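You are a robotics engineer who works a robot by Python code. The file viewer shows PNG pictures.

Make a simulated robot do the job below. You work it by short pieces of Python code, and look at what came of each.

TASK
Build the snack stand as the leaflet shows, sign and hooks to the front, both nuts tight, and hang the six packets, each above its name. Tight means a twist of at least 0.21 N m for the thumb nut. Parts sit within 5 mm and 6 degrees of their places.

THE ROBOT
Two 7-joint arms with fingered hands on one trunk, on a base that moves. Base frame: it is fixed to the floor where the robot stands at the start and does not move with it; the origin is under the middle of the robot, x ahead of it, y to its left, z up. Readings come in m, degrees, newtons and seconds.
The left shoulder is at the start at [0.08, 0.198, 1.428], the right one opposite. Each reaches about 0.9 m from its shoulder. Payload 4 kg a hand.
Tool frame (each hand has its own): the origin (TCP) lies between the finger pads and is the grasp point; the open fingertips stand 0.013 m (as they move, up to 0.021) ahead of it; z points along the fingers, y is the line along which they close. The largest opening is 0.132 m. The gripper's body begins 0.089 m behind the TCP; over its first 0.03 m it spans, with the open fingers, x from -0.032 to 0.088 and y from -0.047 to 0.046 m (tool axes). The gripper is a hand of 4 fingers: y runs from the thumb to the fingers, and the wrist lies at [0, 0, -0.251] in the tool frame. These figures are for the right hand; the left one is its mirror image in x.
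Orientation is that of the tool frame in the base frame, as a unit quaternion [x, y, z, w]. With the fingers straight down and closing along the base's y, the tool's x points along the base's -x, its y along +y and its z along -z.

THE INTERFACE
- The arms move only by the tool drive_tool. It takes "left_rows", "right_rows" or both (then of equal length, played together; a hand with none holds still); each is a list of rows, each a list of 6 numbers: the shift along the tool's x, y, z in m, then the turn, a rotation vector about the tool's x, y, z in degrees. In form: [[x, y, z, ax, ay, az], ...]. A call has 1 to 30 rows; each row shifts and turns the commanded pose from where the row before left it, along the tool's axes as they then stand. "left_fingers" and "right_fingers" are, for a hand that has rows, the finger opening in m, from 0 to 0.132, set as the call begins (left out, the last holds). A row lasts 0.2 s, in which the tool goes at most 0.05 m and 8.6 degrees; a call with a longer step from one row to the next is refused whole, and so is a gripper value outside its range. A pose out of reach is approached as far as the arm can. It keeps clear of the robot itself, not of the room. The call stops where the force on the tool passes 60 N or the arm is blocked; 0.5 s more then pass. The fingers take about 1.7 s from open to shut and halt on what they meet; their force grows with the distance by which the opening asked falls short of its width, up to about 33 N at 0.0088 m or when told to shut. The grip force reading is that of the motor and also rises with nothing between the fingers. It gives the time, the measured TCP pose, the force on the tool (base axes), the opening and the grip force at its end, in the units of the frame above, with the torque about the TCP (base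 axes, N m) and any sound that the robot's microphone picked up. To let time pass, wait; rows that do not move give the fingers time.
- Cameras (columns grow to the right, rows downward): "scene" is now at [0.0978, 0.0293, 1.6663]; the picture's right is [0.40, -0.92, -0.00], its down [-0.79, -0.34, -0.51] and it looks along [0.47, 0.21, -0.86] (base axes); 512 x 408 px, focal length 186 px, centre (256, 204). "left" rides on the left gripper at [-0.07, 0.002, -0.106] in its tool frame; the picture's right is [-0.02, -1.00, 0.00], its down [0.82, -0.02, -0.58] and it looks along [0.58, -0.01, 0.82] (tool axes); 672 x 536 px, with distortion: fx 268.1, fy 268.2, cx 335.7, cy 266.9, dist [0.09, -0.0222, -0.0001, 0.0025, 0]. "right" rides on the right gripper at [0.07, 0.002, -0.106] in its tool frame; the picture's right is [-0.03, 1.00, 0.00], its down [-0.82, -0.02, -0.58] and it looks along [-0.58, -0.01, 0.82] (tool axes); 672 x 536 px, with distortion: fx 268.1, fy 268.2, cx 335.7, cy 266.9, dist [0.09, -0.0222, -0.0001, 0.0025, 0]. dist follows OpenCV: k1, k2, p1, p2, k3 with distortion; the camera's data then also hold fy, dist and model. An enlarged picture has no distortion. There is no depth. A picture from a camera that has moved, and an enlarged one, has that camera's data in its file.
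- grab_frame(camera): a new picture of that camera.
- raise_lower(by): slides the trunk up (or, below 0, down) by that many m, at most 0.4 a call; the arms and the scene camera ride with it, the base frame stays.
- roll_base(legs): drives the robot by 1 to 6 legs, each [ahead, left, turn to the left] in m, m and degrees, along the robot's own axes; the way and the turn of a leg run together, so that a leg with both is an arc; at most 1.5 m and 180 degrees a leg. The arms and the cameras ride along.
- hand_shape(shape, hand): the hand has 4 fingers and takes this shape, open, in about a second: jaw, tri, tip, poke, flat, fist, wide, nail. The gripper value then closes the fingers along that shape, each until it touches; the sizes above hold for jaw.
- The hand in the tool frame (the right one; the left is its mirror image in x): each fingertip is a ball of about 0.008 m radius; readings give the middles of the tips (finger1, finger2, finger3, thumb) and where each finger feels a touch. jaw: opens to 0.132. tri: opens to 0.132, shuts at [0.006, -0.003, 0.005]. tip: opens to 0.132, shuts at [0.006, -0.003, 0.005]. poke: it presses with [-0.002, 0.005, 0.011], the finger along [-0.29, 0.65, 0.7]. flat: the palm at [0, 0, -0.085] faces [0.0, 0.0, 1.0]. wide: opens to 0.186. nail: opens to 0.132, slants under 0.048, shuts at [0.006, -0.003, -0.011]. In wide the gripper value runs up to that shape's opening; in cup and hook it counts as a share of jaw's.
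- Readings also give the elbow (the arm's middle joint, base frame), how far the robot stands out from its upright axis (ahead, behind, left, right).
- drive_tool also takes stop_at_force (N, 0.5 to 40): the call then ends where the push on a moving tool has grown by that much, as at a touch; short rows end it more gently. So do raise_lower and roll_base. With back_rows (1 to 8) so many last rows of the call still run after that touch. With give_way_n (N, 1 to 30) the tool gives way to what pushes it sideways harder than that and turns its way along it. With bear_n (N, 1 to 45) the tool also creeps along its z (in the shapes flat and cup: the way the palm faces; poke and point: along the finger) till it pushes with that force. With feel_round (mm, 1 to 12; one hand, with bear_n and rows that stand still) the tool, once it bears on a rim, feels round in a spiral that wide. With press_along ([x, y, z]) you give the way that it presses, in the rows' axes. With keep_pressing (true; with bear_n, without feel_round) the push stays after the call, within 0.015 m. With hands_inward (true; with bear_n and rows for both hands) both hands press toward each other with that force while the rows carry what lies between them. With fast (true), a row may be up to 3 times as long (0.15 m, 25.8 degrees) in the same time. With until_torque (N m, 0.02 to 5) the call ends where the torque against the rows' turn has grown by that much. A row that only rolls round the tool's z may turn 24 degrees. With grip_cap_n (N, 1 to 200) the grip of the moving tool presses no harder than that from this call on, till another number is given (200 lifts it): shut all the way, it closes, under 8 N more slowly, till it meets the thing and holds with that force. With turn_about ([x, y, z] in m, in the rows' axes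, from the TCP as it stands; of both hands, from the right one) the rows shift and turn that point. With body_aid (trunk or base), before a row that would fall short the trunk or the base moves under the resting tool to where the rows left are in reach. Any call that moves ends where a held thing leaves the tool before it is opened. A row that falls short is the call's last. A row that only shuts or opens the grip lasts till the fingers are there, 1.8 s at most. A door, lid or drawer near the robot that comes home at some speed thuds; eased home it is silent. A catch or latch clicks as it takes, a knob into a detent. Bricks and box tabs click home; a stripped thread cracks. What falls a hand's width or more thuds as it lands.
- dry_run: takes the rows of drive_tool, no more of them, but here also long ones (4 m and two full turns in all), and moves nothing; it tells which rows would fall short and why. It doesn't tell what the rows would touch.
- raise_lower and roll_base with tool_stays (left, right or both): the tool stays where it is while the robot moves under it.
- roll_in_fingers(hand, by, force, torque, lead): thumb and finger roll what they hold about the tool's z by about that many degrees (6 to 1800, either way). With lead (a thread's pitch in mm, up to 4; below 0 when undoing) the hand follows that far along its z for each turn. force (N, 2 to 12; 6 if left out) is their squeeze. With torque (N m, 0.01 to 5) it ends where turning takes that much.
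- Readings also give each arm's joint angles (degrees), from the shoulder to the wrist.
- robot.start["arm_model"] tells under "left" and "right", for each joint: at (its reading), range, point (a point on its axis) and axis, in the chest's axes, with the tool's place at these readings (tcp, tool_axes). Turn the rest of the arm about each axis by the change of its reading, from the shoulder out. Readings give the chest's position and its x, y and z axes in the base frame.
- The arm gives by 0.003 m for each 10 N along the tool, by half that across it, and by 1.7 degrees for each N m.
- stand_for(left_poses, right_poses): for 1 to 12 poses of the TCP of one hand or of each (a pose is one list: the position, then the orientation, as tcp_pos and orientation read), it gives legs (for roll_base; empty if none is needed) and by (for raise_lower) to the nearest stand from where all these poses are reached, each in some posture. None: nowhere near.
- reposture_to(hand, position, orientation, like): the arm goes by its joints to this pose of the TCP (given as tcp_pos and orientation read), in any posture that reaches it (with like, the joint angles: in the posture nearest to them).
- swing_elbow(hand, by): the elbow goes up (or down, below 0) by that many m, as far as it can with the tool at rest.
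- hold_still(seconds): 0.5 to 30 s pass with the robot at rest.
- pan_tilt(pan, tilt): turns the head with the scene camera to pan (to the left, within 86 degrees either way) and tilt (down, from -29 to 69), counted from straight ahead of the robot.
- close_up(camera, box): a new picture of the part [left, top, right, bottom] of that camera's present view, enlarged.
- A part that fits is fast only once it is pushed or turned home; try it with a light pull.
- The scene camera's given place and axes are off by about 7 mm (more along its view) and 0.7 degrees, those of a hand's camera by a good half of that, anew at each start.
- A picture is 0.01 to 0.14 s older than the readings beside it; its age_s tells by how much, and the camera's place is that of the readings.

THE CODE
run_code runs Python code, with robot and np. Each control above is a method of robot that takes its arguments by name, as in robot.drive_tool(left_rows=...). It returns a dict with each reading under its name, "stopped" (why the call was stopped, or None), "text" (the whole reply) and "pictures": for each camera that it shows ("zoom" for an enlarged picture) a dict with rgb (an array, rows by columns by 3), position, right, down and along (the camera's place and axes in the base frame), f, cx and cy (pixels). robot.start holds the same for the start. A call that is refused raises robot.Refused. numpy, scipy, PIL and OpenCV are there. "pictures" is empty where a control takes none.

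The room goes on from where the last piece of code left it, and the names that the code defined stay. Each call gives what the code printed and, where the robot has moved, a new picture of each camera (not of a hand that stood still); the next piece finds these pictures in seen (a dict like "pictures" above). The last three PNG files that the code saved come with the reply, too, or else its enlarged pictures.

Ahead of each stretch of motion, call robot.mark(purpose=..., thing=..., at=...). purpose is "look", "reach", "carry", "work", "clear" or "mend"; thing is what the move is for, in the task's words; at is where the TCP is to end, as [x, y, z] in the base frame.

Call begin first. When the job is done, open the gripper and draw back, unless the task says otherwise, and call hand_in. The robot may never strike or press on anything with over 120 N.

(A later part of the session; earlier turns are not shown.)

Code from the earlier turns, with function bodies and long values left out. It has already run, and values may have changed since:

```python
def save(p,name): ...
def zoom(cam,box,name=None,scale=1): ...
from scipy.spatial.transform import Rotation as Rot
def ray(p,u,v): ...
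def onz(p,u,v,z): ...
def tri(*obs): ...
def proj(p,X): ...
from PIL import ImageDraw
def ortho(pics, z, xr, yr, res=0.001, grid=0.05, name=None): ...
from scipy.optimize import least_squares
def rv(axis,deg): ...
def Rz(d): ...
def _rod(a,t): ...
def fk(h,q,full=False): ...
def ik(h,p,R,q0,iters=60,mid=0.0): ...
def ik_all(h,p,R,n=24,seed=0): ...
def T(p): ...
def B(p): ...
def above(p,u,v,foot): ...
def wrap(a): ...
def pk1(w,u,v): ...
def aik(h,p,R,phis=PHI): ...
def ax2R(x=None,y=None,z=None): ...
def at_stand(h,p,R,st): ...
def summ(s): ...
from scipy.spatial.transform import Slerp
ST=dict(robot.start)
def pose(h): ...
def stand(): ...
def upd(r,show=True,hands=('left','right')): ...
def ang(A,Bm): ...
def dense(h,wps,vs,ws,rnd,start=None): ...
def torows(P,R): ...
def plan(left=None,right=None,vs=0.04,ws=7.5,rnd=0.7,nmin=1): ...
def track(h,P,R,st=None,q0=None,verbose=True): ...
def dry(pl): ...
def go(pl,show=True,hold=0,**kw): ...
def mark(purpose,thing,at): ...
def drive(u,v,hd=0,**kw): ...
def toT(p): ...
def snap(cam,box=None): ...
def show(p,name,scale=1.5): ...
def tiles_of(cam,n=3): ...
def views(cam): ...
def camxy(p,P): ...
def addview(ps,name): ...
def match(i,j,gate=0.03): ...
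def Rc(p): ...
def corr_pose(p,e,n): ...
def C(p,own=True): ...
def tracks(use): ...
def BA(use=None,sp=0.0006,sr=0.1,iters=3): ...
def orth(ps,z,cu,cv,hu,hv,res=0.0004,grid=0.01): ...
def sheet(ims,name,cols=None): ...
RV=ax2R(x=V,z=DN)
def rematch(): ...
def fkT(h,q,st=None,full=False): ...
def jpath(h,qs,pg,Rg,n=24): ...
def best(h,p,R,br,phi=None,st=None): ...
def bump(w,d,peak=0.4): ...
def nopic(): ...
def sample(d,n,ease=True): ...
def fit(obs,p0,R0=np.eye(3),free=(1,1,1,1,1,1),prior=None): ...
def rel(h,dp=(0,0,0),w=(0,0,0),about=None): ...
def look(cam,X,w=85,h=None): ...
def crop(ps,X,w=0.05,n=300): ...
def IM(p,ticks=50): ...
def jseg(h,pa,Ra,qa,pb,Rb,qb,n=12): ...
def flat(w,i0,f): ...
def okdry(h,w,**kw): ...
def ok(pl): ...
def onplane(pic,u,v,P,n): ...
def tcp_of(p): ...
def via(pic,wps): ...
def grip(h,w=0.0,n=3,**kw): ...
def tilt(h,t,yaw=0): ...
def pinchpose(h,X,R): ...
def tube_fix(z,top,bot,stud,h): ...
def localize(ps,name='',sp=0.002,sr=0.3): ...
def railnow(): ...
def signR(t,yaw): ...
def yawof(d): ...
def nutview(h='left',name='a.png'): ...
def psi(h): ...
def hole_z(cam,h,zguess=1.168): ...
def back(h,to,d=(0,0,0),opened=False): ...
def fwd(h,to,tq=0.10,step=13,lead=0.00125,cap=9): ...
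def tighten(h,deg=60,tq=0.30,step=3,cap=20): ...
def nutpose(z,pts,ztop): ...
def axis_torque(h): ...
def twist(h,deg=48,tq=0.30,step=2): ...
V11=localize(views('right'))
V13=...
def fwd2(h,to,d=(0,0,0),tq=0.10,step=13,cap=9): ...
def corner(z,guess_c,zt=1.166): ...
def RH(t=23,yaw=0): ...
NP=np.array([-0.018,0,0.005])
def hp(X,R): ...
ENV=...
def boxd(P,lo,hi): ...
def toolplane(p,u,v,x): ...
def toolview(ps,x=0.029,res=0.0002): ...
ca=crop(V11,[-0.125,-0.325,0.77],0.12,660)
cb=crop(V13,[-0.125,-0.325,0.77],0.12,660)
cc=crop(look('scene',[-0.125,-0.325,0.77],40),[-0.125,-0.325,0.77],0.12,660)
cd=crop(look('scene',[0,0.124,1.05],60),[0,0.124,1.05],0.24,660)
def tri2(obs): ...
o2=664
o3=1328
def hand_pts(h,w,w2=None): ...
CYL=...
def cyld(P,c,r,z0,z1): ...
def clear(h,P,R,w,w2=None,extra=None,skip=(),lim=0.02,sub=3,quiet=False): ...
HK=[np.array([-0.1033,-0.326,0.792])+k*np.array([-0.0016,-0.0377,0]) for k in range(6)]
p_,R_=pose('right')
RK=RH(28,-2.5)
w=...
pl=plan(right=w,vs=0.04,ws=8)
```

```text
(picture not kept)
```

```python
mark('clear','right thumb nut',w[0][0])
r=grip('right',0.041,2,grip_cap_n=200)
mark('reach','hook',hp(HK[0]+[0,0,-0.0035],RK)[0])
pl=plan(right=w,vs=0.04,ws=8)
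if ok(pl):
    r=go(pl,hold=1,right_fingers=0.022) if False else go(pl,hold=1)
    V16=localize(views('right')); nopic()
    zh=crop(V16,HK[0]-[0,0,0.005],0.08,660); sheet([IM(zh)],'a.png')
```

```text
t 493.1 stopped: None stand [-0.616 -0.151 -0.118  1.414]
  right [-0.0114 -0.1817  1.1631] x [ 0.423  0.906 -0.007] z [-0.001 -0.007 -1.   ] F [ 0.5  0.3 -0.2] M [ 0.02 -0.01 -0.03] w 0.0417 gf 0.0 q [ -18   34   65   11   57 -145  100] elb [-0.298 -0.273  1.339]
  extra {'left_mean force': [0.12, -0.09, -0.19], 'right_mean force': [0.27, -0.16, 0.08], "right joints allow a turn about the tool's z of": [70.0, -280.0]}
t 497.7 stopped: None stand [-0.618 -0.15  -0.118  1.418]
  right [-0.1195 -0.322   0.8128] x [-0.88   0.04  -0.472] z [ 0.472 -0.019 -0.881] F [-1.5 -0.2  0.7] M [ 0.    0.   -0.01] w 0.0417 gf 0.0 q [ -6 -22  33  73  13 -65 -62] elb [-0.537 -0.348  1.104]
  extra {"right joints allow a turn about the tool's z of": [230.0, -110.0]}
localize right 5 of 9 [ 0.62  0.16 -0.64 -0.06 -0.1   0.13]
at 498 s; pictures: scene, right, z.png, a.png
```

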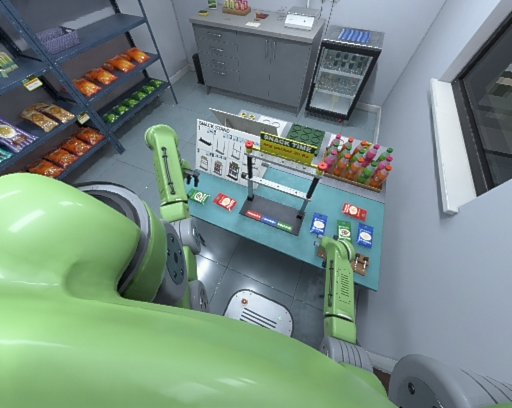

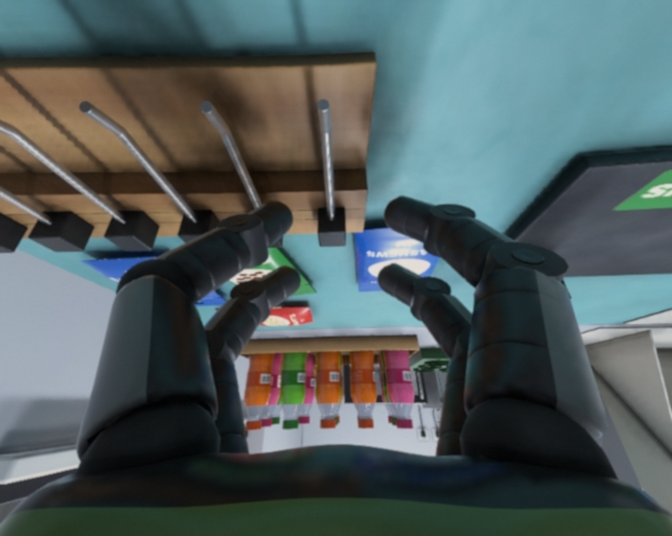

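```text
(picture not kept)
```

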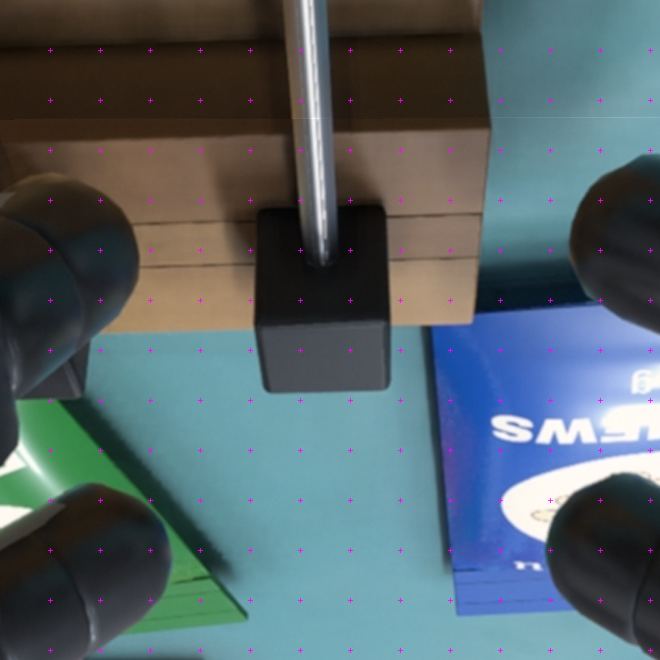

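```python
def fit2(obs,p0,R0=np.eye(3),free=(1,1,1,1,1,1),prior=None,pr=True):
    "obs: (picture,u,v,point in part frame); prior: sigma per parameter (m, rad)"
    free=np.array(free,bool); rs=[ray(C(p) if p['cam']!='none' else p,u,v)+(np.array(X,float),) for p,u,v,X in obs]
    def P(z):
        x=np.zeros(6); x[free]=z; return np.array(p0)+x[:3],Rot.from_rotvec(x[3:]).as_matrix()@R0
    def res(z):
        p,R=P(z); e=np.concatenate([np.cross(p+R@X-o,d/np.linalg.norm(d)) for o,d,X in rs])/0.00015
        return e if prior is None else np.r_[e,z/np.array(prior)[free]]
    s=least_squares(res,np.zeros(free.sum()),x_scale=0.01); p,R=P(s.x)
    if pr: print('  fit',np.round(p,4),'rot',np.round(np.degrees(Rot.from_matrix(R).as_rotvec()),2),'res mm',np.round(np.linalg.norm(s.fun[:3*len(rs)].reshape(-1,3),axis=1)*0.15,2))
    return p,R
hw=0.0075
HC={'ftR':(-hw,-hw,0),'ftL':(-hw,hw,0),'btR':(hw,-hw,0),'btL':(hw,hw,0),'fbR':(-hw,-hw,-0.018),'fbL':(-hw,hw,-0.018),'tip':(-0.0743,0,-0.004),'root':(-hw,0,-0.009)}
f0=V16[0]
zt=crop(V16,[-0.1775,-0.3228,0.7877],0.04,400); sheet([IM(zt)],'a.png')
obs=[(zh,254,323,HC['ftR']),(zh,390,320,HC['ftL']),(zh,263,393,HC['btR']),(zh,391,390,HC['btL']),(zh,257,209,HC['fbR']),(zh,386,205,HC['fbL']),(f0,323.5,105,HC['tip'])]
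hp0,hR0=fit2(obs,HK[0],Rz(-2.5),prior=[0.01,0.01,0.001,0.02,0.05,0.1])
print('bar',onz(zh,490,128,0.7735),onz(zh,473,322,0.7735),onz(C(f0),376,65,0.757))
print(tcp_of(f0)[0],pose('right')[0])
```

```text
fit [-0.1029 -0.3267  0.791 ] rot [-0.01 -1.13 -2.62] res mm [0.47 0.4  0.49 0.51 0.59 0.56 0.14]
bar [-0.1227 -0.3061  0.7735] [-0.0831 -0.3075  0.7735] [-0.1716 -0.3039  0.757 ]
[-0.1206 -0.3222  0.8125] [-0.1195 -0.322   0.8128]
at 498 s; pictures: a.png
```

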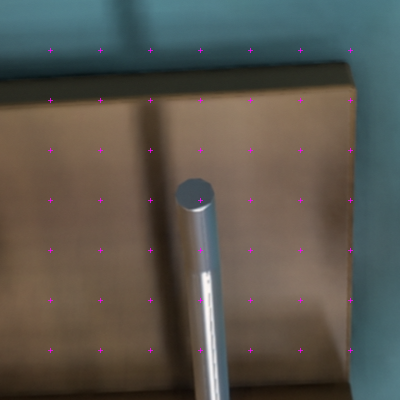

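```python
hw=0.008
HC={'ftR':(-hw,-hw,0),'ftL':(-hw,hw,0),'btR':(hw,-hw,0),'btL':(hw,hw,0),'fbR':(-hw,-hw,-0.018),'fbL':(-hw,hw,-0.018),'tip':(-0.0743,0,-0.004),'root':(-hw,0,-0.009)}
obs=[(zh,254,323,HC['ftR']),(zh,390,320,HC['ftL']),(zh,263,393,HC['btR']),(zh,391,390,HC['btL']),(zh,257,209,HC['fbR']),(zh,386,205,HC['fbL']),(zt,195,194,HC['tip'])]
hp0,hR0=fit2(obs,HK[0]-[0,0,0.0005],Rz(-2.5),prior=[0.01,0.01,0.0007,0.02,0.05,0.1])
YOFF=0.0003
def hookpose(head,R,dy=0,dz=0): 
    p,R=hp(np.array(head)+[0,0,-0.0035+dz],R); return (p+R[:,1]*(dy-YOFF),R)
w=via(f0,[hookpose(hp0,RK,0.002,0.012),hookpose(hp0,RK,0.002,0)])
pl=plan(right=w,vs=0.008); print(len(pl['right'][0])-1); clear('right',*pl['right'],0.022)
if ok(pl):
    r=go(pl,hold=1,right_fingers=0.022,stop_at_force=5)
    zg=snap('right',[256,195,416,323]); sheet([IM(zg)],'a.png')
```

```text
fit [-0.1008 -0.3269  0.7896] rot [ 0.04 -2.33 -2.52] res mm [0.11 0.16 0.48 0.45 0.37 0.33 0.12]
6
  clearance: rackbar -0mm@6.0 [18 19  5]; rack 4mm@6.0 [ 18 -19   5]; table 10mm@6.0 [ 18 -19   5]
t 499.8 stopped: stopped in row 7 (right hand): the force on the tool changed by as much as was asked; the commanded pose now lies on the row's line, as far along as the tool got stand [-0.618 -0.15  -0.113  1.418]
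  right [-0.1172 -0.3253  0.7857] x [-0.882  0.032 -0.471] z [ 0.471 -0.019 -0.882] F [-0.5  1.6  2.7] M [-0.05 -0.01  0.01] w 0.0217 gf 0.0 q [ -5 -19  30  68  12 -60 -65] elb [-0.529 -0.346  1.098]
  extra {'right_touch': [None, None, [-0.0156, -0.0344, 0.0001], None], "right joints allow a turn about the tool's z of": [230.0, -100.0], 'stopped in row 7 (right hand)': "the force on the tool changed by as much as was asked; the commanded pose now lies on the row's line, as far along as the tool got"}
at 500 s; pictures: scene, right, a.png
```

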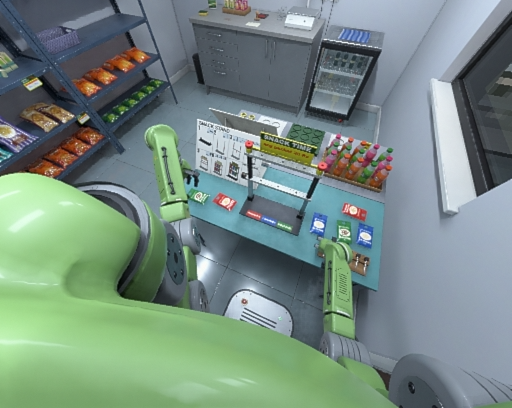

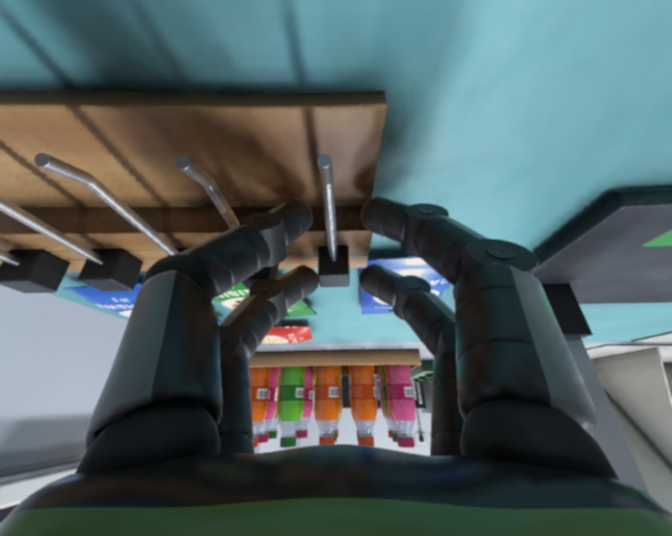

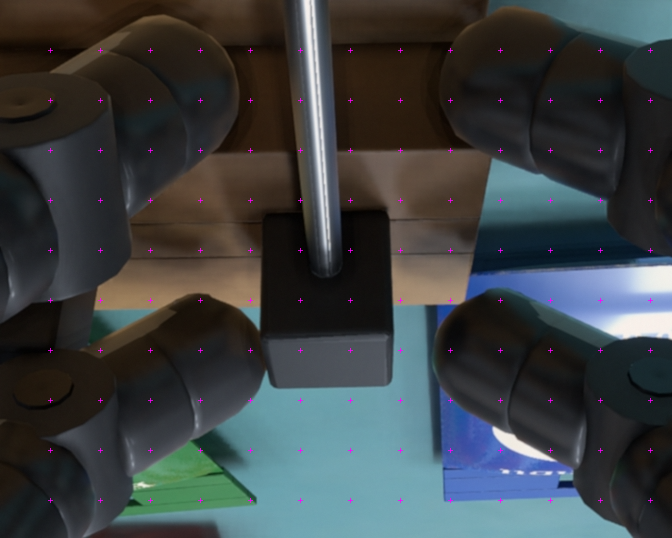

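```python
fg=snap('right')
obs2=[(zg,261,336,'ftR'),(zg,393,333,'ftL'),(zg,270,387,'btR'),(zg,392,385,'btL'),(zg,263,213,'fbR'),(zg,389,211,'fbL')]
obs1=[(zh,254,323,'ftR'),(zh,390,320,'ftL'),(zh,263,393,'btR'),(zh,391,390,'btL'),(zh,257,209,'fbR'),(zh,386,205,'fbL')]
ref1=[(zh,490,128,[-0.1226,-0.3058,0.7735]),(zh,473,322,[-0.0828,-0.3072,0.7735]),(f0,376,65,[-0.1726,-0.3035,0.757]),(zt,195,194,[-0.1775,-0.3228,0.7877])]
ref2=[(zg,493,150,[-0.1226,-0.3058,0.7735]),(zg,470,303,[-0.0828,-0.3072,0.7735]),(fg,386,101,[-0.1726,-0.3035,0.757]),(fg,325,160.5,[-0.1775,-0.3228,0.7877])]
def RAY(p,u,v):
    o,d=ray(C(p) if p['cam']!='none' else p,u,v); return o,d/np.linalg.norm(d)
def res(z):
    c=z[:3]; a,b_,h_=z[3:6]; Rr=Rz(-2.5); D={'ftR':(-a,-b_,0),'ftL':(-a,b_,0),'btR':(a,-b_,0),'btL':(a,b_,0),'fbR':(-a,-b_,-h_),'fbL':(-a,b_,-h_)}; e=[]
    for ob,rf,off in((obs1,ref1,z[6:9]),(obs2,ref2,z[9:12])):
        for p,u,v,k in ob: o,d=RAY(p,u,v); e+=list(np.cross(c+Rr@np.array(D[k])-o-off,d)/0.00015)
        for p,u,v,X_ in rf: o,d=RAY(p,u,v); e+=list(np.cross(np.array(X_)-o-off,d)/0.0005)
    return np.r_[e,z[6:]/0.001,(c[2]-h_-0.7735)/0.0002]
s=least_squares(res,np.r_[HK[0],0.008,0.008,0.018,np.zeros(6)],x_scale=0.01); print(np.round(s.x,4),np.abs(s.fun).max())
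pt,Rt=tcp_of(zg); pin=pt+s.x[9:12]+Rt@NP; print('pinch point',pin,'rel head top',Rz(2.5)@(pin-s.x[:3]))
```

```text
[-0.1022 -0.3263  0.7904  0.0079  0.0079  0.0169  0.      0.0005  0.0001 -0.0001  0.0017 -0.0001] 1.9365855605211202
pinch point [-0.0992 -0.3237  0.7889] rel head top [ 0.0029  0.0027 -0.0015]
at 500 s; pictures: none, as the robot has not moved
```

```python
def Ru(a): return Rot.from_rotvec([np.radians(a),0,0]).as_matrix()
def RHK(t,roll,yaw): return Rz(yaw)@Ru(-roll)@RH(t,0)
def hookpose(head,R,dy=0,dz=0,du=-0.002,dep=0.0044):
    p,R=hp(np.array(head)+[du,0,-dep+dz],R); return (p+R[:,1]*dy,R)
HT=0.7904; hd1=s.x[:3]-s.x[9:12]   # head as seen from the present picture
RK=RHK(28,5,-2.5)
g=hookpose(hd1,RK,0.0023); print(g[0],tcp_of(zg)[0])
mid=(0.5*(g[0]+tcp_of(zg)[0])+[0,0,0.0015],RHK(28,3.5,-2.5))
w=via(zg,[mid,g]); pl=plan(right=w,vs=0.004,ws=2.5,rnd=0.3); print(len(pl['right'][0])-1); clear('right',*pl['right'],0.022)
r=go(pl,hold=1,stop_at_force=5)
zg2=snap('right',[256,195,416,323]); sheet([IM(zg2)],'a.png')
```

```text
[-0.1222 -0.3253  0.7819] [-0.1173 -0.3248  0.785 ]
3
  clearance: table 9mm@3.0 [18 19  5]; rack 3mm@3.0 [18 19  5]; rackbar -1mm@0.0 [18 19  5]
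t 501.0 stopped: None stand [-0.618 -0.15  -0.118  1.418]
  right [-0.1216 -0.3257  0.7835] x [-0.883 -0.007 -0.469] z [ 0.468 -0.094 -0.879] F [0.3 0.3 0.8] M [-0.    0.03  0.04] w 0.0223 gf 0.0 q [ -9 -19  29  68   4 -61 -59] elb [-0.528 -0.347  1.102]
  extra {'right_touch': [[0.0231, 0.0168, 0.0138], None, [-0.0158, -0.0354, -0.0002], None], "right joints allow a turn about the tool's z of": [230.0, -110.0]}
at 501 s; pictures: scene, right, a.png
```

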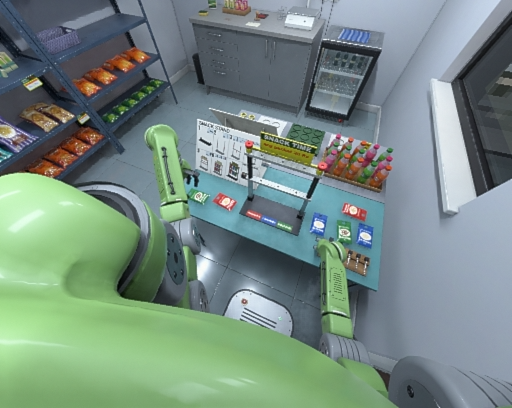

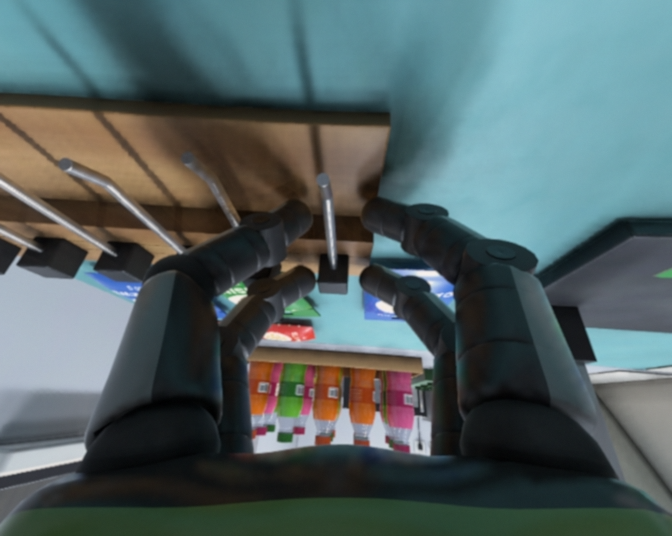

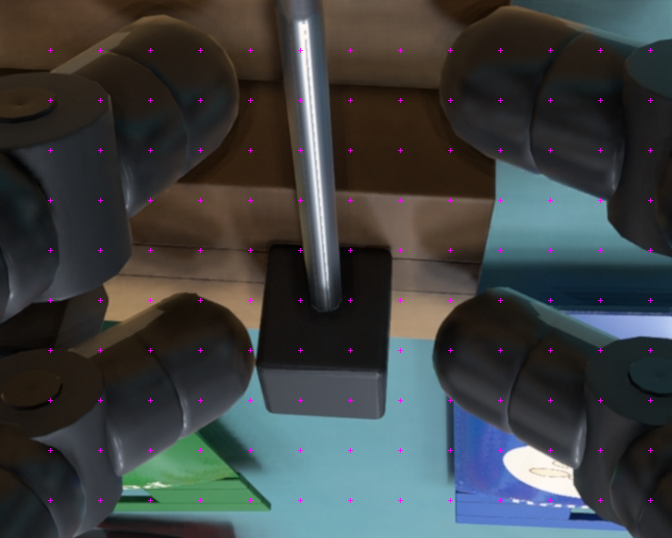

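```python
R_=pose('right')[1]; d=np.array([0,-0.0027,0])+R_.T@np.array([0,0,0.0002])
r=upd(robot.drive_tool(right_rows=[[float(x) for x in d]+[0,0,0]]+[[0]*6]*6,right_fingers=0.007,grip_cap_n=20),hands=('right',))
zg3=snap('right',[256,195,416,323]); sheet([IM(zg3)],'a.png'); print(ST['right_fingertips'])
```

```text
t 502.9 stopped: None stand [-0.618 -0.15  -0.118  1.418]
  right [-0.1214 -0.3281  0.7808] x [-0.883 -0.005 -0.47 ] z [ 0.468 -0.092 -0.879] F [-0.4 -0.  -0.7] M [-0.   -0.01  0.01] w 0.0116 gf 15.7 q [ -8 -19  29  68   5 -60 -60] elb [-0.531 -0.348  1.1  ]
  extra {'left_mean force': [0.01, 0.12, -0.31], 'right_mean force': [0.04, 0.1, 0.43], 'right_touch': [None, [-0.0177, 0.0084, 0.0044], [-0.0193, -0.0084, 0.0042], None], "right joints allow a turn about the tool's z of": [230.0, -110.0]}
[[0.0183, 0.005, 0.0004], [-0.0186, 0.0128, 0.0042], [-0.0183, -0.0134, 0.0041], [0.0179, -0.0064, 0.0025]]
at 503 s; pictures: scene, right, a.png
```

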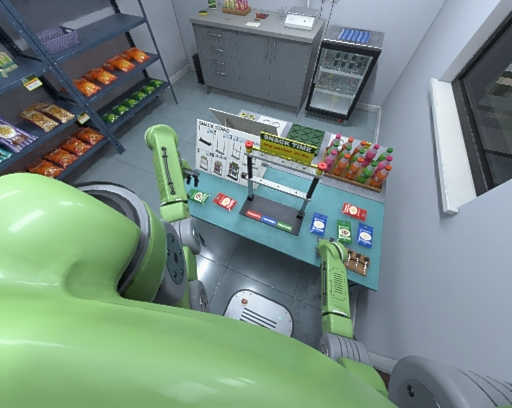

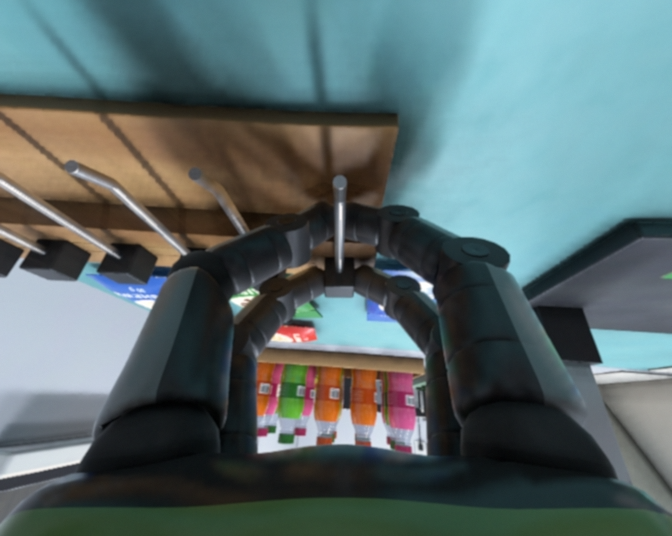

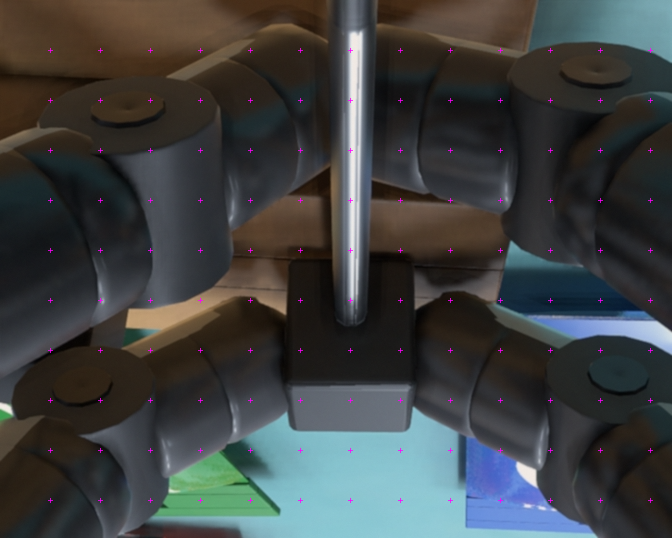

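```python
hw=0.0079; hh=0.0169
HC={'ftR':(-hw,-hw,0),'ftL':(-hw,hw,0),'btR':(hw,-hw,0),'btL':(hw,hw,0),'fbR':(-hw,-hw,-hh),'fbL':(-hw,hw,-hh),'tip':(-0.0753,0,-0.0027)}
fg=snap('right'); ztip=snap('right',[310,158,370,206])
obs=[(zg3,289,384,HC['ftR']),(zg3,413,385,HC['ftL']),(zg3,290,431,HC['btR']),(zg3,411,431,HC['btL']),(zg3,290,262,HC['fbR']),(zg3,413,262,HC['fbL']),(fg,339.5,182,HC['tip'])]
print('bar',onz(C(zg3),504,247,0.7735),onz(C(fg),398,128,0.7575))
hq,hR=fit2(obs,[-0.1022,-0.3263,0.7904],Rz(-2.5),prior=[0.003,0.01,0.002,0.2,0.2,0.2])
pt,Rt=tcp_of(zg3); print('in tool',Rt.T@(hq-pt),np.round(Rt.T@hR,3))
SV=localize(views('scene')); nopic()
ims=[IM(crop(SV,[0,v,z],0.05,400)) for z in(1.1235,0.959) for v in(0.067,-0.021,-0.109)]
HCROP=[crop(SV,[0,v,z],0.05,400) for z in(1.1235,0.959) for v in(0.067,-0.021,-0.109)]
sheet(ims,'a.png',3); sheet([IM(ztip)],'b.png')
```

```text
bar [-0.1117 -0.31    0.7735] [-0.171  -0.3067  0.7575]
  fit [-0.1007 -0.3285  0.7914] rot [-3.5  -1.88 -3.15] res mm [0.46 0.44 0.21 0.2  0.05 0.06 0.09]
in tool [-0.0231 -0.0001  0.0015] [[-0.897 -0.023 -0.441]
 [-0.015  1.    -0.022]
 [ 0.441 -0.013 -0.897]]
localize scene 1026 of 1330 [-0.02  0.05 -0.01 -0.01  0.01  0.01]
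at 503 s; pictures: z.png, a.png, b.png
```

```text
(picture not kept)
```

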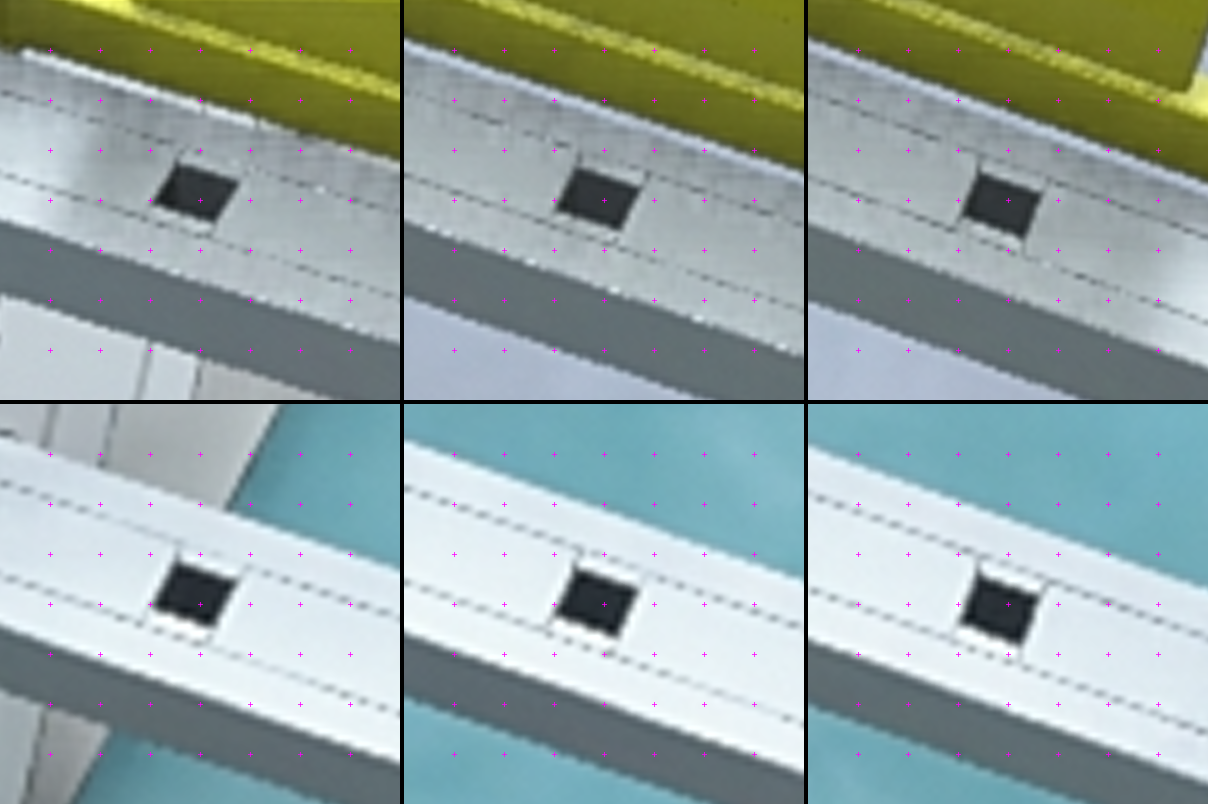

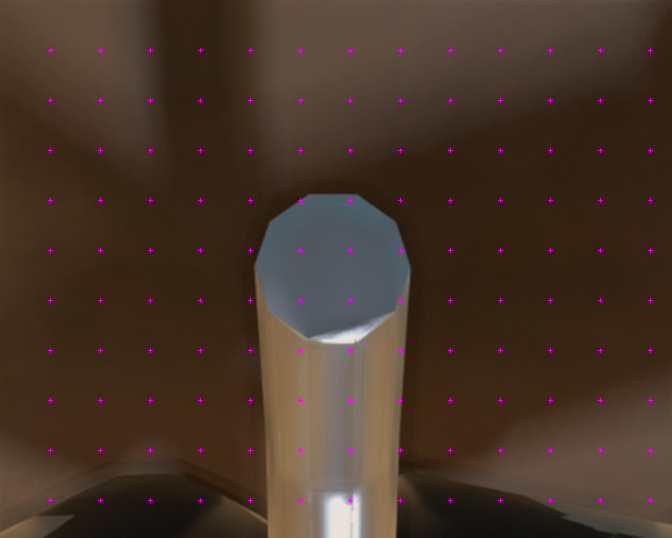

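```python
pix=[(196,192),(598-404,198),(1002-808,205),(195,594-404),(597-404,602-404),(999-808,609-404)]
HOLE={}
for k,cp,(u,v),z in zip(('uL','uM','uR','lL','lM','lR'),HCROP,pix,[1.1235]*3+[0.959]*3): HOLE[k]=onz(cp,u,v,z); print(k,HOLE[k])
HIN=(Rt.T@(hq-pt),Rt.T@hR)
mark('carry','hook',hookpose(HOLE['lR']+[0,0,0.017],RH(28,-0.7))[0])
ax=hR[:,2]; p_,R_=pose('right')
pl=plan(right=[(p_+ax*0.028,R_)],vs=0.008)
r=go(pl,stop_at_force=8)
zg4=snap('right',[256,195,416,323]); sheet([IM(zg4)],'a.png')
```

```text
uL [0.0011 0.068  1.1235]
uM [ 0.     -0.0202  1.1235]
uR [-0.0012 -0.1085  1.1235]
lL [0.0012 0.0682 0.959 ]
lM [-0.0001 -0.0201  0.959 ]
lR [-0.0012 -0.1082  0.959 ]
t 504.6 stopped: None stand [-0.618 -0.15  -0.118  1.418]
  right [-0.1232 -0.3251  0.8097] x [-0.884 -0.005 -0.468] z [ 0.466 -0.092 -0.88 ] F [-0.1 -0.4  0.4] M [-0.02  0.03  0.01] w 0.0112 gf 16.2 q [ -9 -22  33  72   7 -66 -58] elb [-0.535 -0.348  1.103]
  extra {'right_touch': [None, [-0.0177, 0.0088, 0.0034], [-0.0192, -0.0078, 0.0038], None], "right joints allow a turn about the tool's z of": [230.0, -110.0]}
at 505 s; pictures: scene, right, a.png
```

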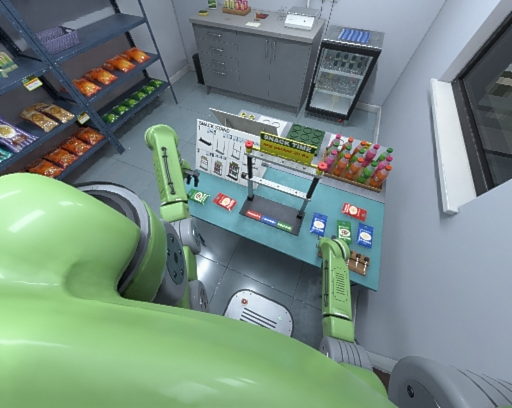

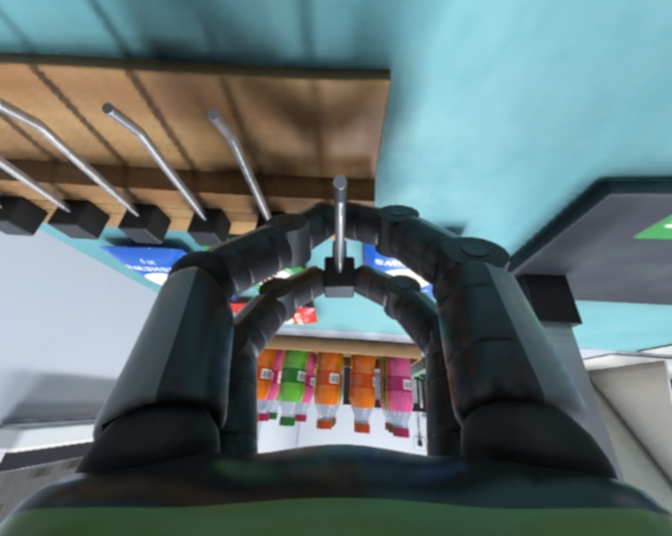

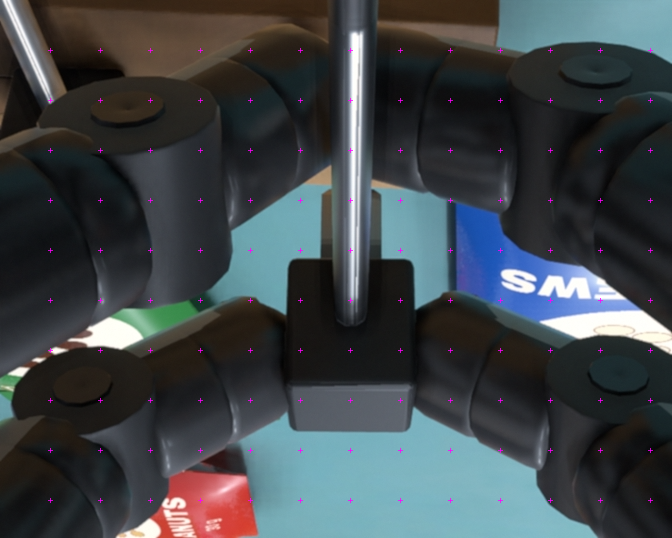

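```python
def hookat(hole,up,HIN,yaw=-0.75,dxy=(0,0)):
    "tool pose with the head's underside 'up' above the rail"
    R=Rz(yaw)@HIN[1].T; return (np.array(hole)+[dxy[0],dxy[1],0.017+up]-R@HIN[0],R)
def hook_pts(HIN):
    P=np.array([[0,0,-0.0085,0.0085],[0,0,-0.021,0.004],[0,0,-0.026,0.004]]+[[-x,0,-0.007,0.002] for x in(0.02,0.035,0.05,0.062)]+[[-0.075,0,-0.003,0.002]])
    P[:,:3]=HIN[0]+P[:,:3]@HIN[1].T; return P
HIN=(np.array([-0.0226,-0.0001,0.0015]),HIN[1])
g=hookat(HOLE['lR'],0.019,HIN); print(g[0],np.round(g[1],3))
w=[(np.array([-0.115,-0.27,0.90]),RHK(28,2,-2)),(g[0]+[-0.05,-0.012,0.006],g[1]),g]
pl=plan(right=w,vs=0.035); dry(pl); _=clear('right',*pl['right'],0.0,0.011,extra=hook_pts(HIN))
```

```text
[-0.0221 -0.1083  0.9864] [[-0.897 -0.002  0.441]
 [-0.012  1.    -0.019]
 [-0.441 -0.022 -0.897]]
right ok, least margin 38 at 3 end q [ -31   13   26   69   19 -105  -28] phi [-12, -8, -4, 0, 4, 8, 12, 12, 12, 12, 12, 12]
12 rows; dry: every row is in reach
right fingertips at the last pose, as now bent (base frame): [[0.555, 0.273, 0.977], [0.587, 0.287, 0.99], [0.592, 0.261, 0.991], [0.558, 0.262, 0.976]]
  clearance: rackbar 16mm@0.0 [-11   0  25]; lrail 6mm@12.0 [-11   0  25]; postR 6mm@12.0 [-18 -43 -42]
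at 505 s; pictures: scene
```

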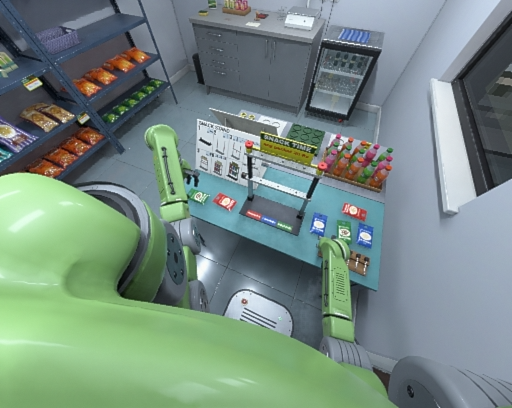

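```python
r=go(pl,hold=2)
V17=localize(views('right')); nopic()
f0=V17[0]; pt,Rt=tcp_of(f0); peg=pt+Rt@(HIN[0]+HIN[1]@[0,0,-0.0295]); print('peg tip',peg,'hole',HOLE['lR'])
s1=look('scene',HOLE['lR']+[0,0,0.01],40); cs=crop(s1,HOLE['lR']+[0,0,0.01],0.06,500)
def dot(im,p,Xs,col=(255,0,0)):
    d=ImageDraw.Draw(im)
    for u,v in proj(p,np.array(Xs)): d.ellipse([u-2,v-2,u+2,v+2],outline=col)
    return im
cm=crop(V17,HOLE['lM'],0.05,500); cr=crop(V17,HOLE['lR'],0.05,500)
sheet([dot(IM(cs,0),cs,[peg,HOLE['lR']]),dot(IM(cm),cm,[HOLE['lM']]),dot(IM(cr),cr,[peg,HOLE['lR']])],'a.png')
```

```text
t 507.6 stopped: None stand [-0.617 -0.15  -0.118  1.425]
  right [-0.0236 -0.1085  0.9892] x [-0.895 -0.013 -0.445] z [ 0.446 -0.022 -0.895] F [ 0.  -0.4 -0.5] M [-0.02  0.01 -0.02] w 0.0112 gf 16.2 q [-31   5  45  54  15 -98 -30] elb [-0.402 -0.264  1.178]
  extra {'left_mean force': [-0.21, 0.07, -0.03], 'right_mean force': [0.06, -0.38, -0.34], 'right_touch': [None, [-0.0179, 0.0076, 0.0038], [-0.0186, -0.0091, 0.0047], None], "right joints allow a turn about the tool's z of": [200.0, -140.0]}
localize right 189 of 224 [-0.63 -0.63 -0.16 -0.01 -0.08  0.06]
peg tip [-0.0028 -0.1096  0.969 ] hole [-0.0012 -0.1082  0.959 ]
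at 508 s; pictures: scene, right, z.png, a.png
```

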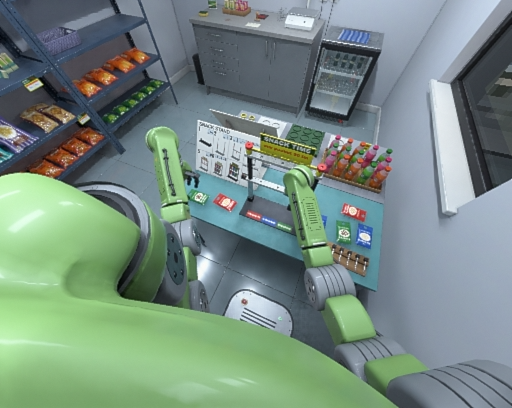

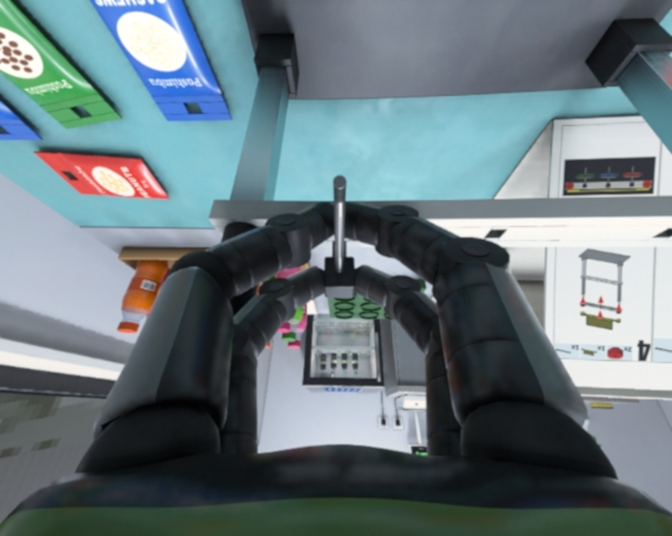

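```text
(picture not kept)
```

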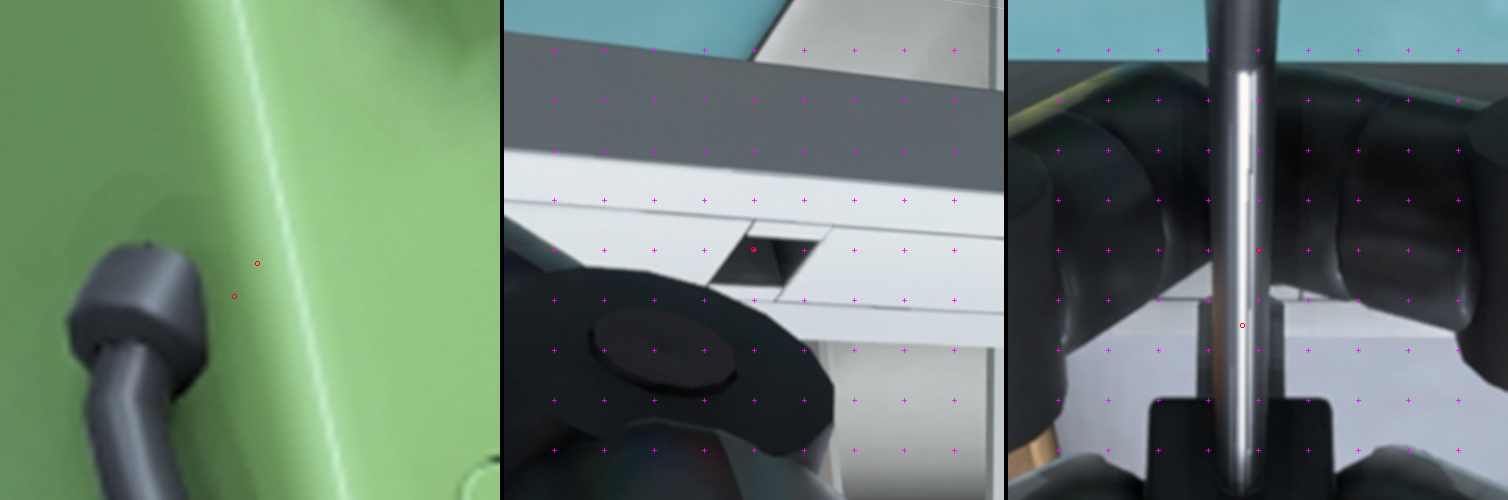

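```python
cl=crop(V17,HOLE['lL'],0.05,500); sheet([dot(IM(cl),cl,[HOLE['lL']]),IM(crop(V17,[-0.002,-0.183,0.955],0.05,500))],'a.png')
PIT=0.0882
obs=[(cm,263,262,(0,PIT,0)),(cm,252,220,(-0.0065,PIT-0.0044,0)),(cm,330,226,(-0.0065,PIT+0.0044,0)),(cm,271,301,(0.0065,PIT+0.0044,0)),(cr,292,299,(0.0065,0.0044,0))]
q,_=fit2(obs,HOLE['lR'],Rz(-0.78),free=(1,1,1,0,0,0))
```

```text
fit [-0.0028 -0.1083  0.9614] rot [ 0.    0.   -0.78] res mm [0.08 0.2  0.16 0.26 0.12]
at 508 s; pictures: a.png
```

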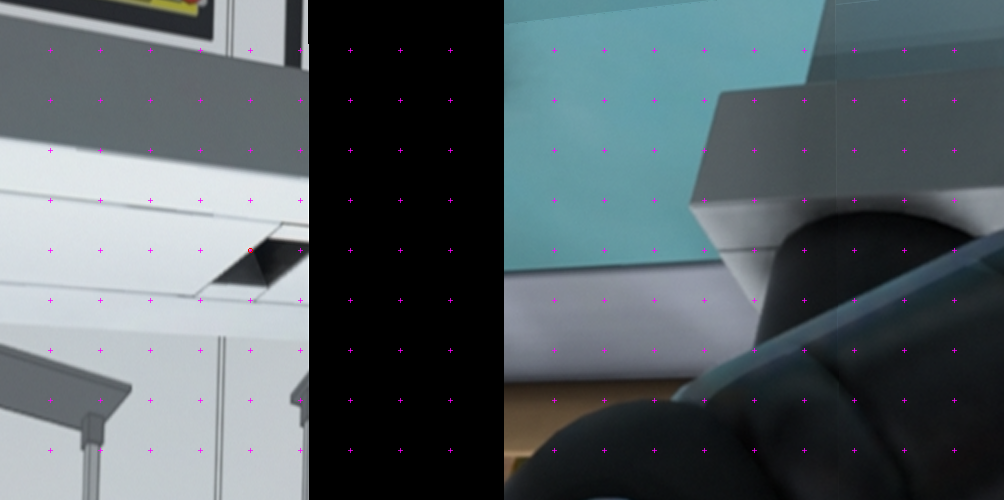

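```python
for k,cp,(u,v),z in zip(('uL','uM','uR','lL','lM','lR'),HCROP,pix,[1.125]*3+[0.9612]*3): HOLE[k]=onz(cp,u,v,z)
print(HOLE)
d=q-peg; print(d)
p_,R_=pose('right')
w=[(p_+[d[0],d[1],-0.003],R_),(p_+[d[0],d[1],d[2]-0.0125-0.002],R_)]
pl=plan(right=w,vs=0.0035,rnd=0.3); print(len(pl['right'][0])-1)
r=go(pl,stop_at_force=5)
zi=snap('right',[256,195,416,323]); sheet([IM(zi)],'a.png')
```

```text
{'uL': array([-0.0003,  0.0675,  1.125 ]), 'uM': array([-0.0014, -0.0205,  1.125 ]), 'uR': array([-0.0026, -0.1085,  1.125 ]), 'lL': array([-0.0004,  0.0676,  0.9612]), 'lM': array([-0.0017, -0.0204,  0.9612]), 'lR': array([-0.0028, -0.1082,  0.9612])}
[-0.      0.0013 -0.0076]
8
t 509.9 stopped: stopped in row 8 (right hand): the force on the tool changed by as much as was asked; the commanded pose now lies on the row's line, as far along as the tool got stand [-0.617 -0.15  -0.118  1.425]
  right [-0.022  -0.1079  0.9684] x [-0.895 -0.012 -0.445] z [ 0.445 -0.024 -0.895] F [ 0.2 -0.4  1.7] M [-0.01 -0.07  0.  ] w 0.0113 gf 16.1 q [-31   6  42  52  13 -94 -31] elb [-0.397 -0.261  1.172]
  extra {'right_touch': [None, [-0.018, 0.0074, 0.0039], [-0.0199, -0.0077, 0.0039], None], "right joints allow a turn about the tool's z of": [200.0, -140.0], 'stopped in row 8 (right hand)': "the force on the tool changed by as much as was asked; the commanded pose now lies on the row's line, as far along as the tool got"}
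at 510 s; pictures: scene, right, a.png
```

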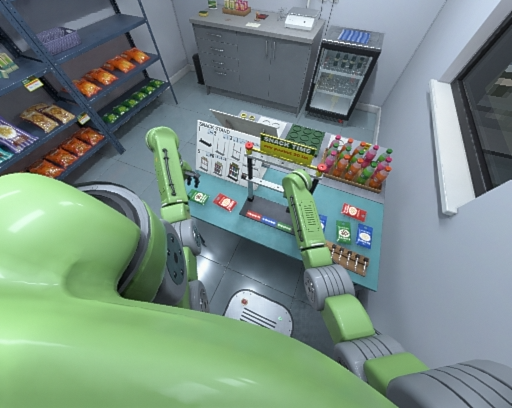

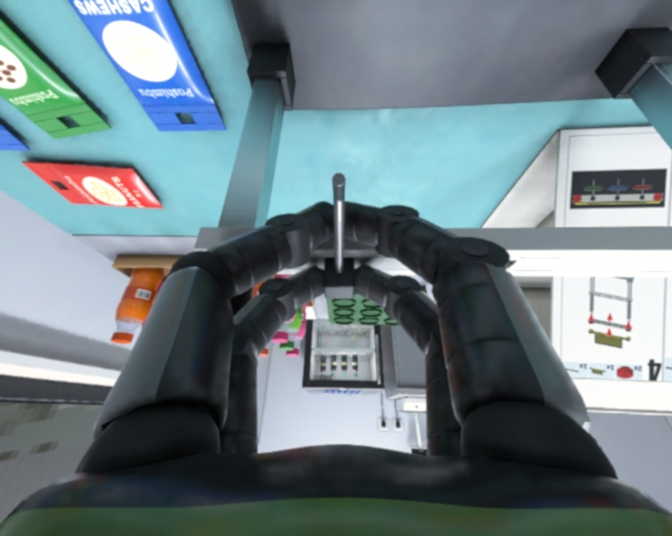

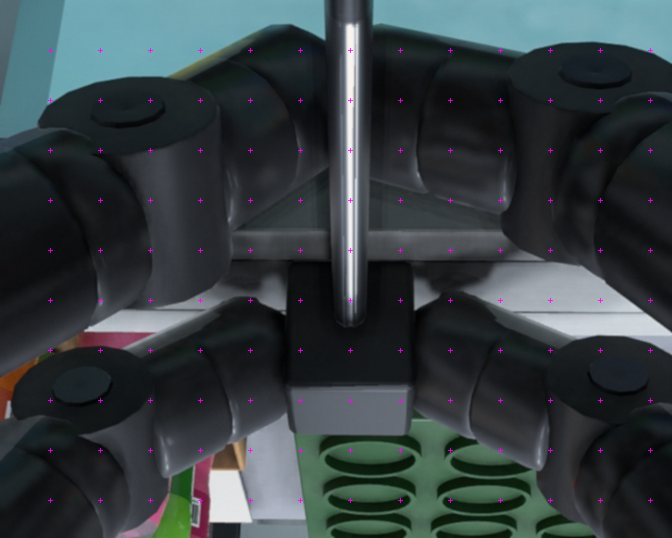

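```python
mark('work','hook',pose('right')[0])
p_,R_=pose('right'); dn=R_.T@np.array([0,0,-1.0])
r=upd(robot.drive_tool(right_rows=[[float(x) for x in dn*0.001]+[0,0,0]]*5,stop_at_force=9),hands=('right',))
zi=snap('right',[256,195,416,323]); sheet([IM(zi)],'a.png'); print(r['text'][:300])
```

```text
t 511.2 stopped: None stand [-0.618 -0.151 -0.118  1.425]
  right [-0.0204 -0.1078  0.9668] x [-0.892 -0.01  -0.453] z [ 0.453 -0.023 -0.891] F [-0.8 -0.3  9.2] M [ 0.03 -0.19 -0.02] w 0.0113 gf 15.8 q [-31   6  42  52  13 -93 -31] elb [-0.397 -0.261  1.172]
  extra {'right_touch': [None, [-0.018, 0.0082, 0.0042], [-0.0199, -0.0078, 0.0039], None], "right joints allow a turn about the tool's z of": [200.0, -140.0]}
clock: 511.2
left_tcp_pos: [0.3051, 0.65, 1.0376]
left_orientation: [0.639, 0.77, 0.001, 0.001]
left_ft_force: [0.7, 0.0, -0.1]
left_ft_torque: [0.01, -0.03, -0.04]
left_grip_width: 0.047
left_gripper_force: 0.1
left_shape: tip
left_fingertips: [[-0.0183, 0.0302, 0.0039], [0.0177, 0.0297, 0.0044], [
at 511 s; pictures: scene, a.png
```

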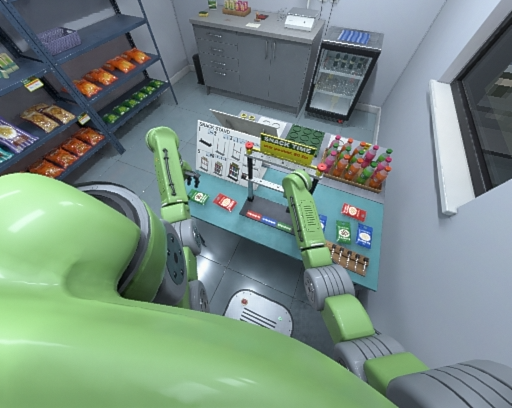

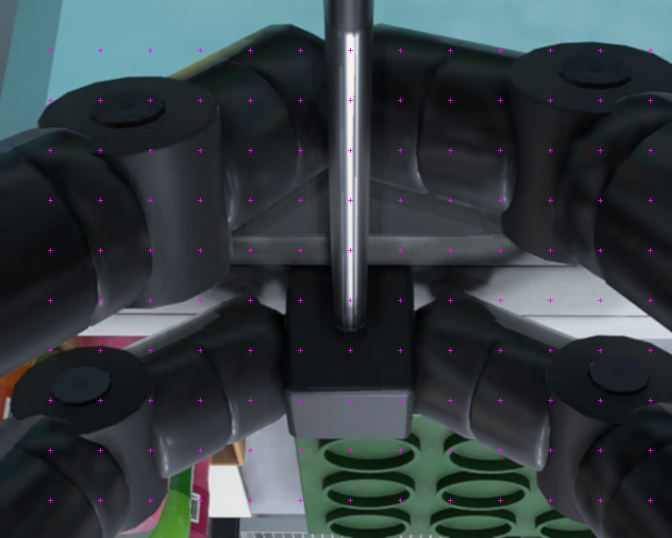

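```python
HK=[np.array([-0.1022,-0.3263,0.7904])+k*np.array([-0.0016,-0.0377,0]) for k in range(6)]
def addhook(k):
    h_=HOLE[k]; ENV['head'+k]=(h_+[-0.008,-0.008,0],h_+[0.008,0.008,0.017]); ENV['wire'+k]=(h_+[-0.076,-0.002,0.007],h_+[-0.008,0.003,0.015])
addhook('lR')
def leave(nxt,RK,dy=0.0023,hov=0.022):
    p_,R_=pose('right'); g=hookpose(nxt,RK,dy,hov)
    return [(p_+[-0.003,0,0.012],R_),(p_+[-0.025,0,0.038],R_),(p_+[-0.07,-0.03,0.04],R_),(np.array([g[0][0]+0.005,g[0][1]+0.04,0.90]),RK),g]
RK=RHK(26,4.5,-2.5); w=leave(HK[1],RK)
pl=plan(right=w,vs=0.035,rnd=0.4); dry(pl); _=clear('right',*pl['right'],0.022)
```

```text
right ok, least margin 34 at 10 end q [ -2 -22  35  67  10 -65 -66] phi [8, 12, 16, 16, 16, 12, 8, 4, 0, -4, -8, -12, -16, -16]
14 rows; dry: every row is in reach
right fingertips at the last pose, as now bent (base frame): [[0.498, 0.006, 0.792], [0.53, 0.02, 0.805], [0.534, -0.006, 0.807], [0.5, -0.005, 0.792]]
  clearance: lrail 3mm@0.0 [-18  19   5]; headlR 3mm@0.0 [-18 -19   5]; wirelR 7mm@1.3 [18 19  5]; postR 3mm@0.0 [-18 -42 -32]; rackbar 14mm@14.0 [18 19  5]
at 511 s; pictures: scene
```

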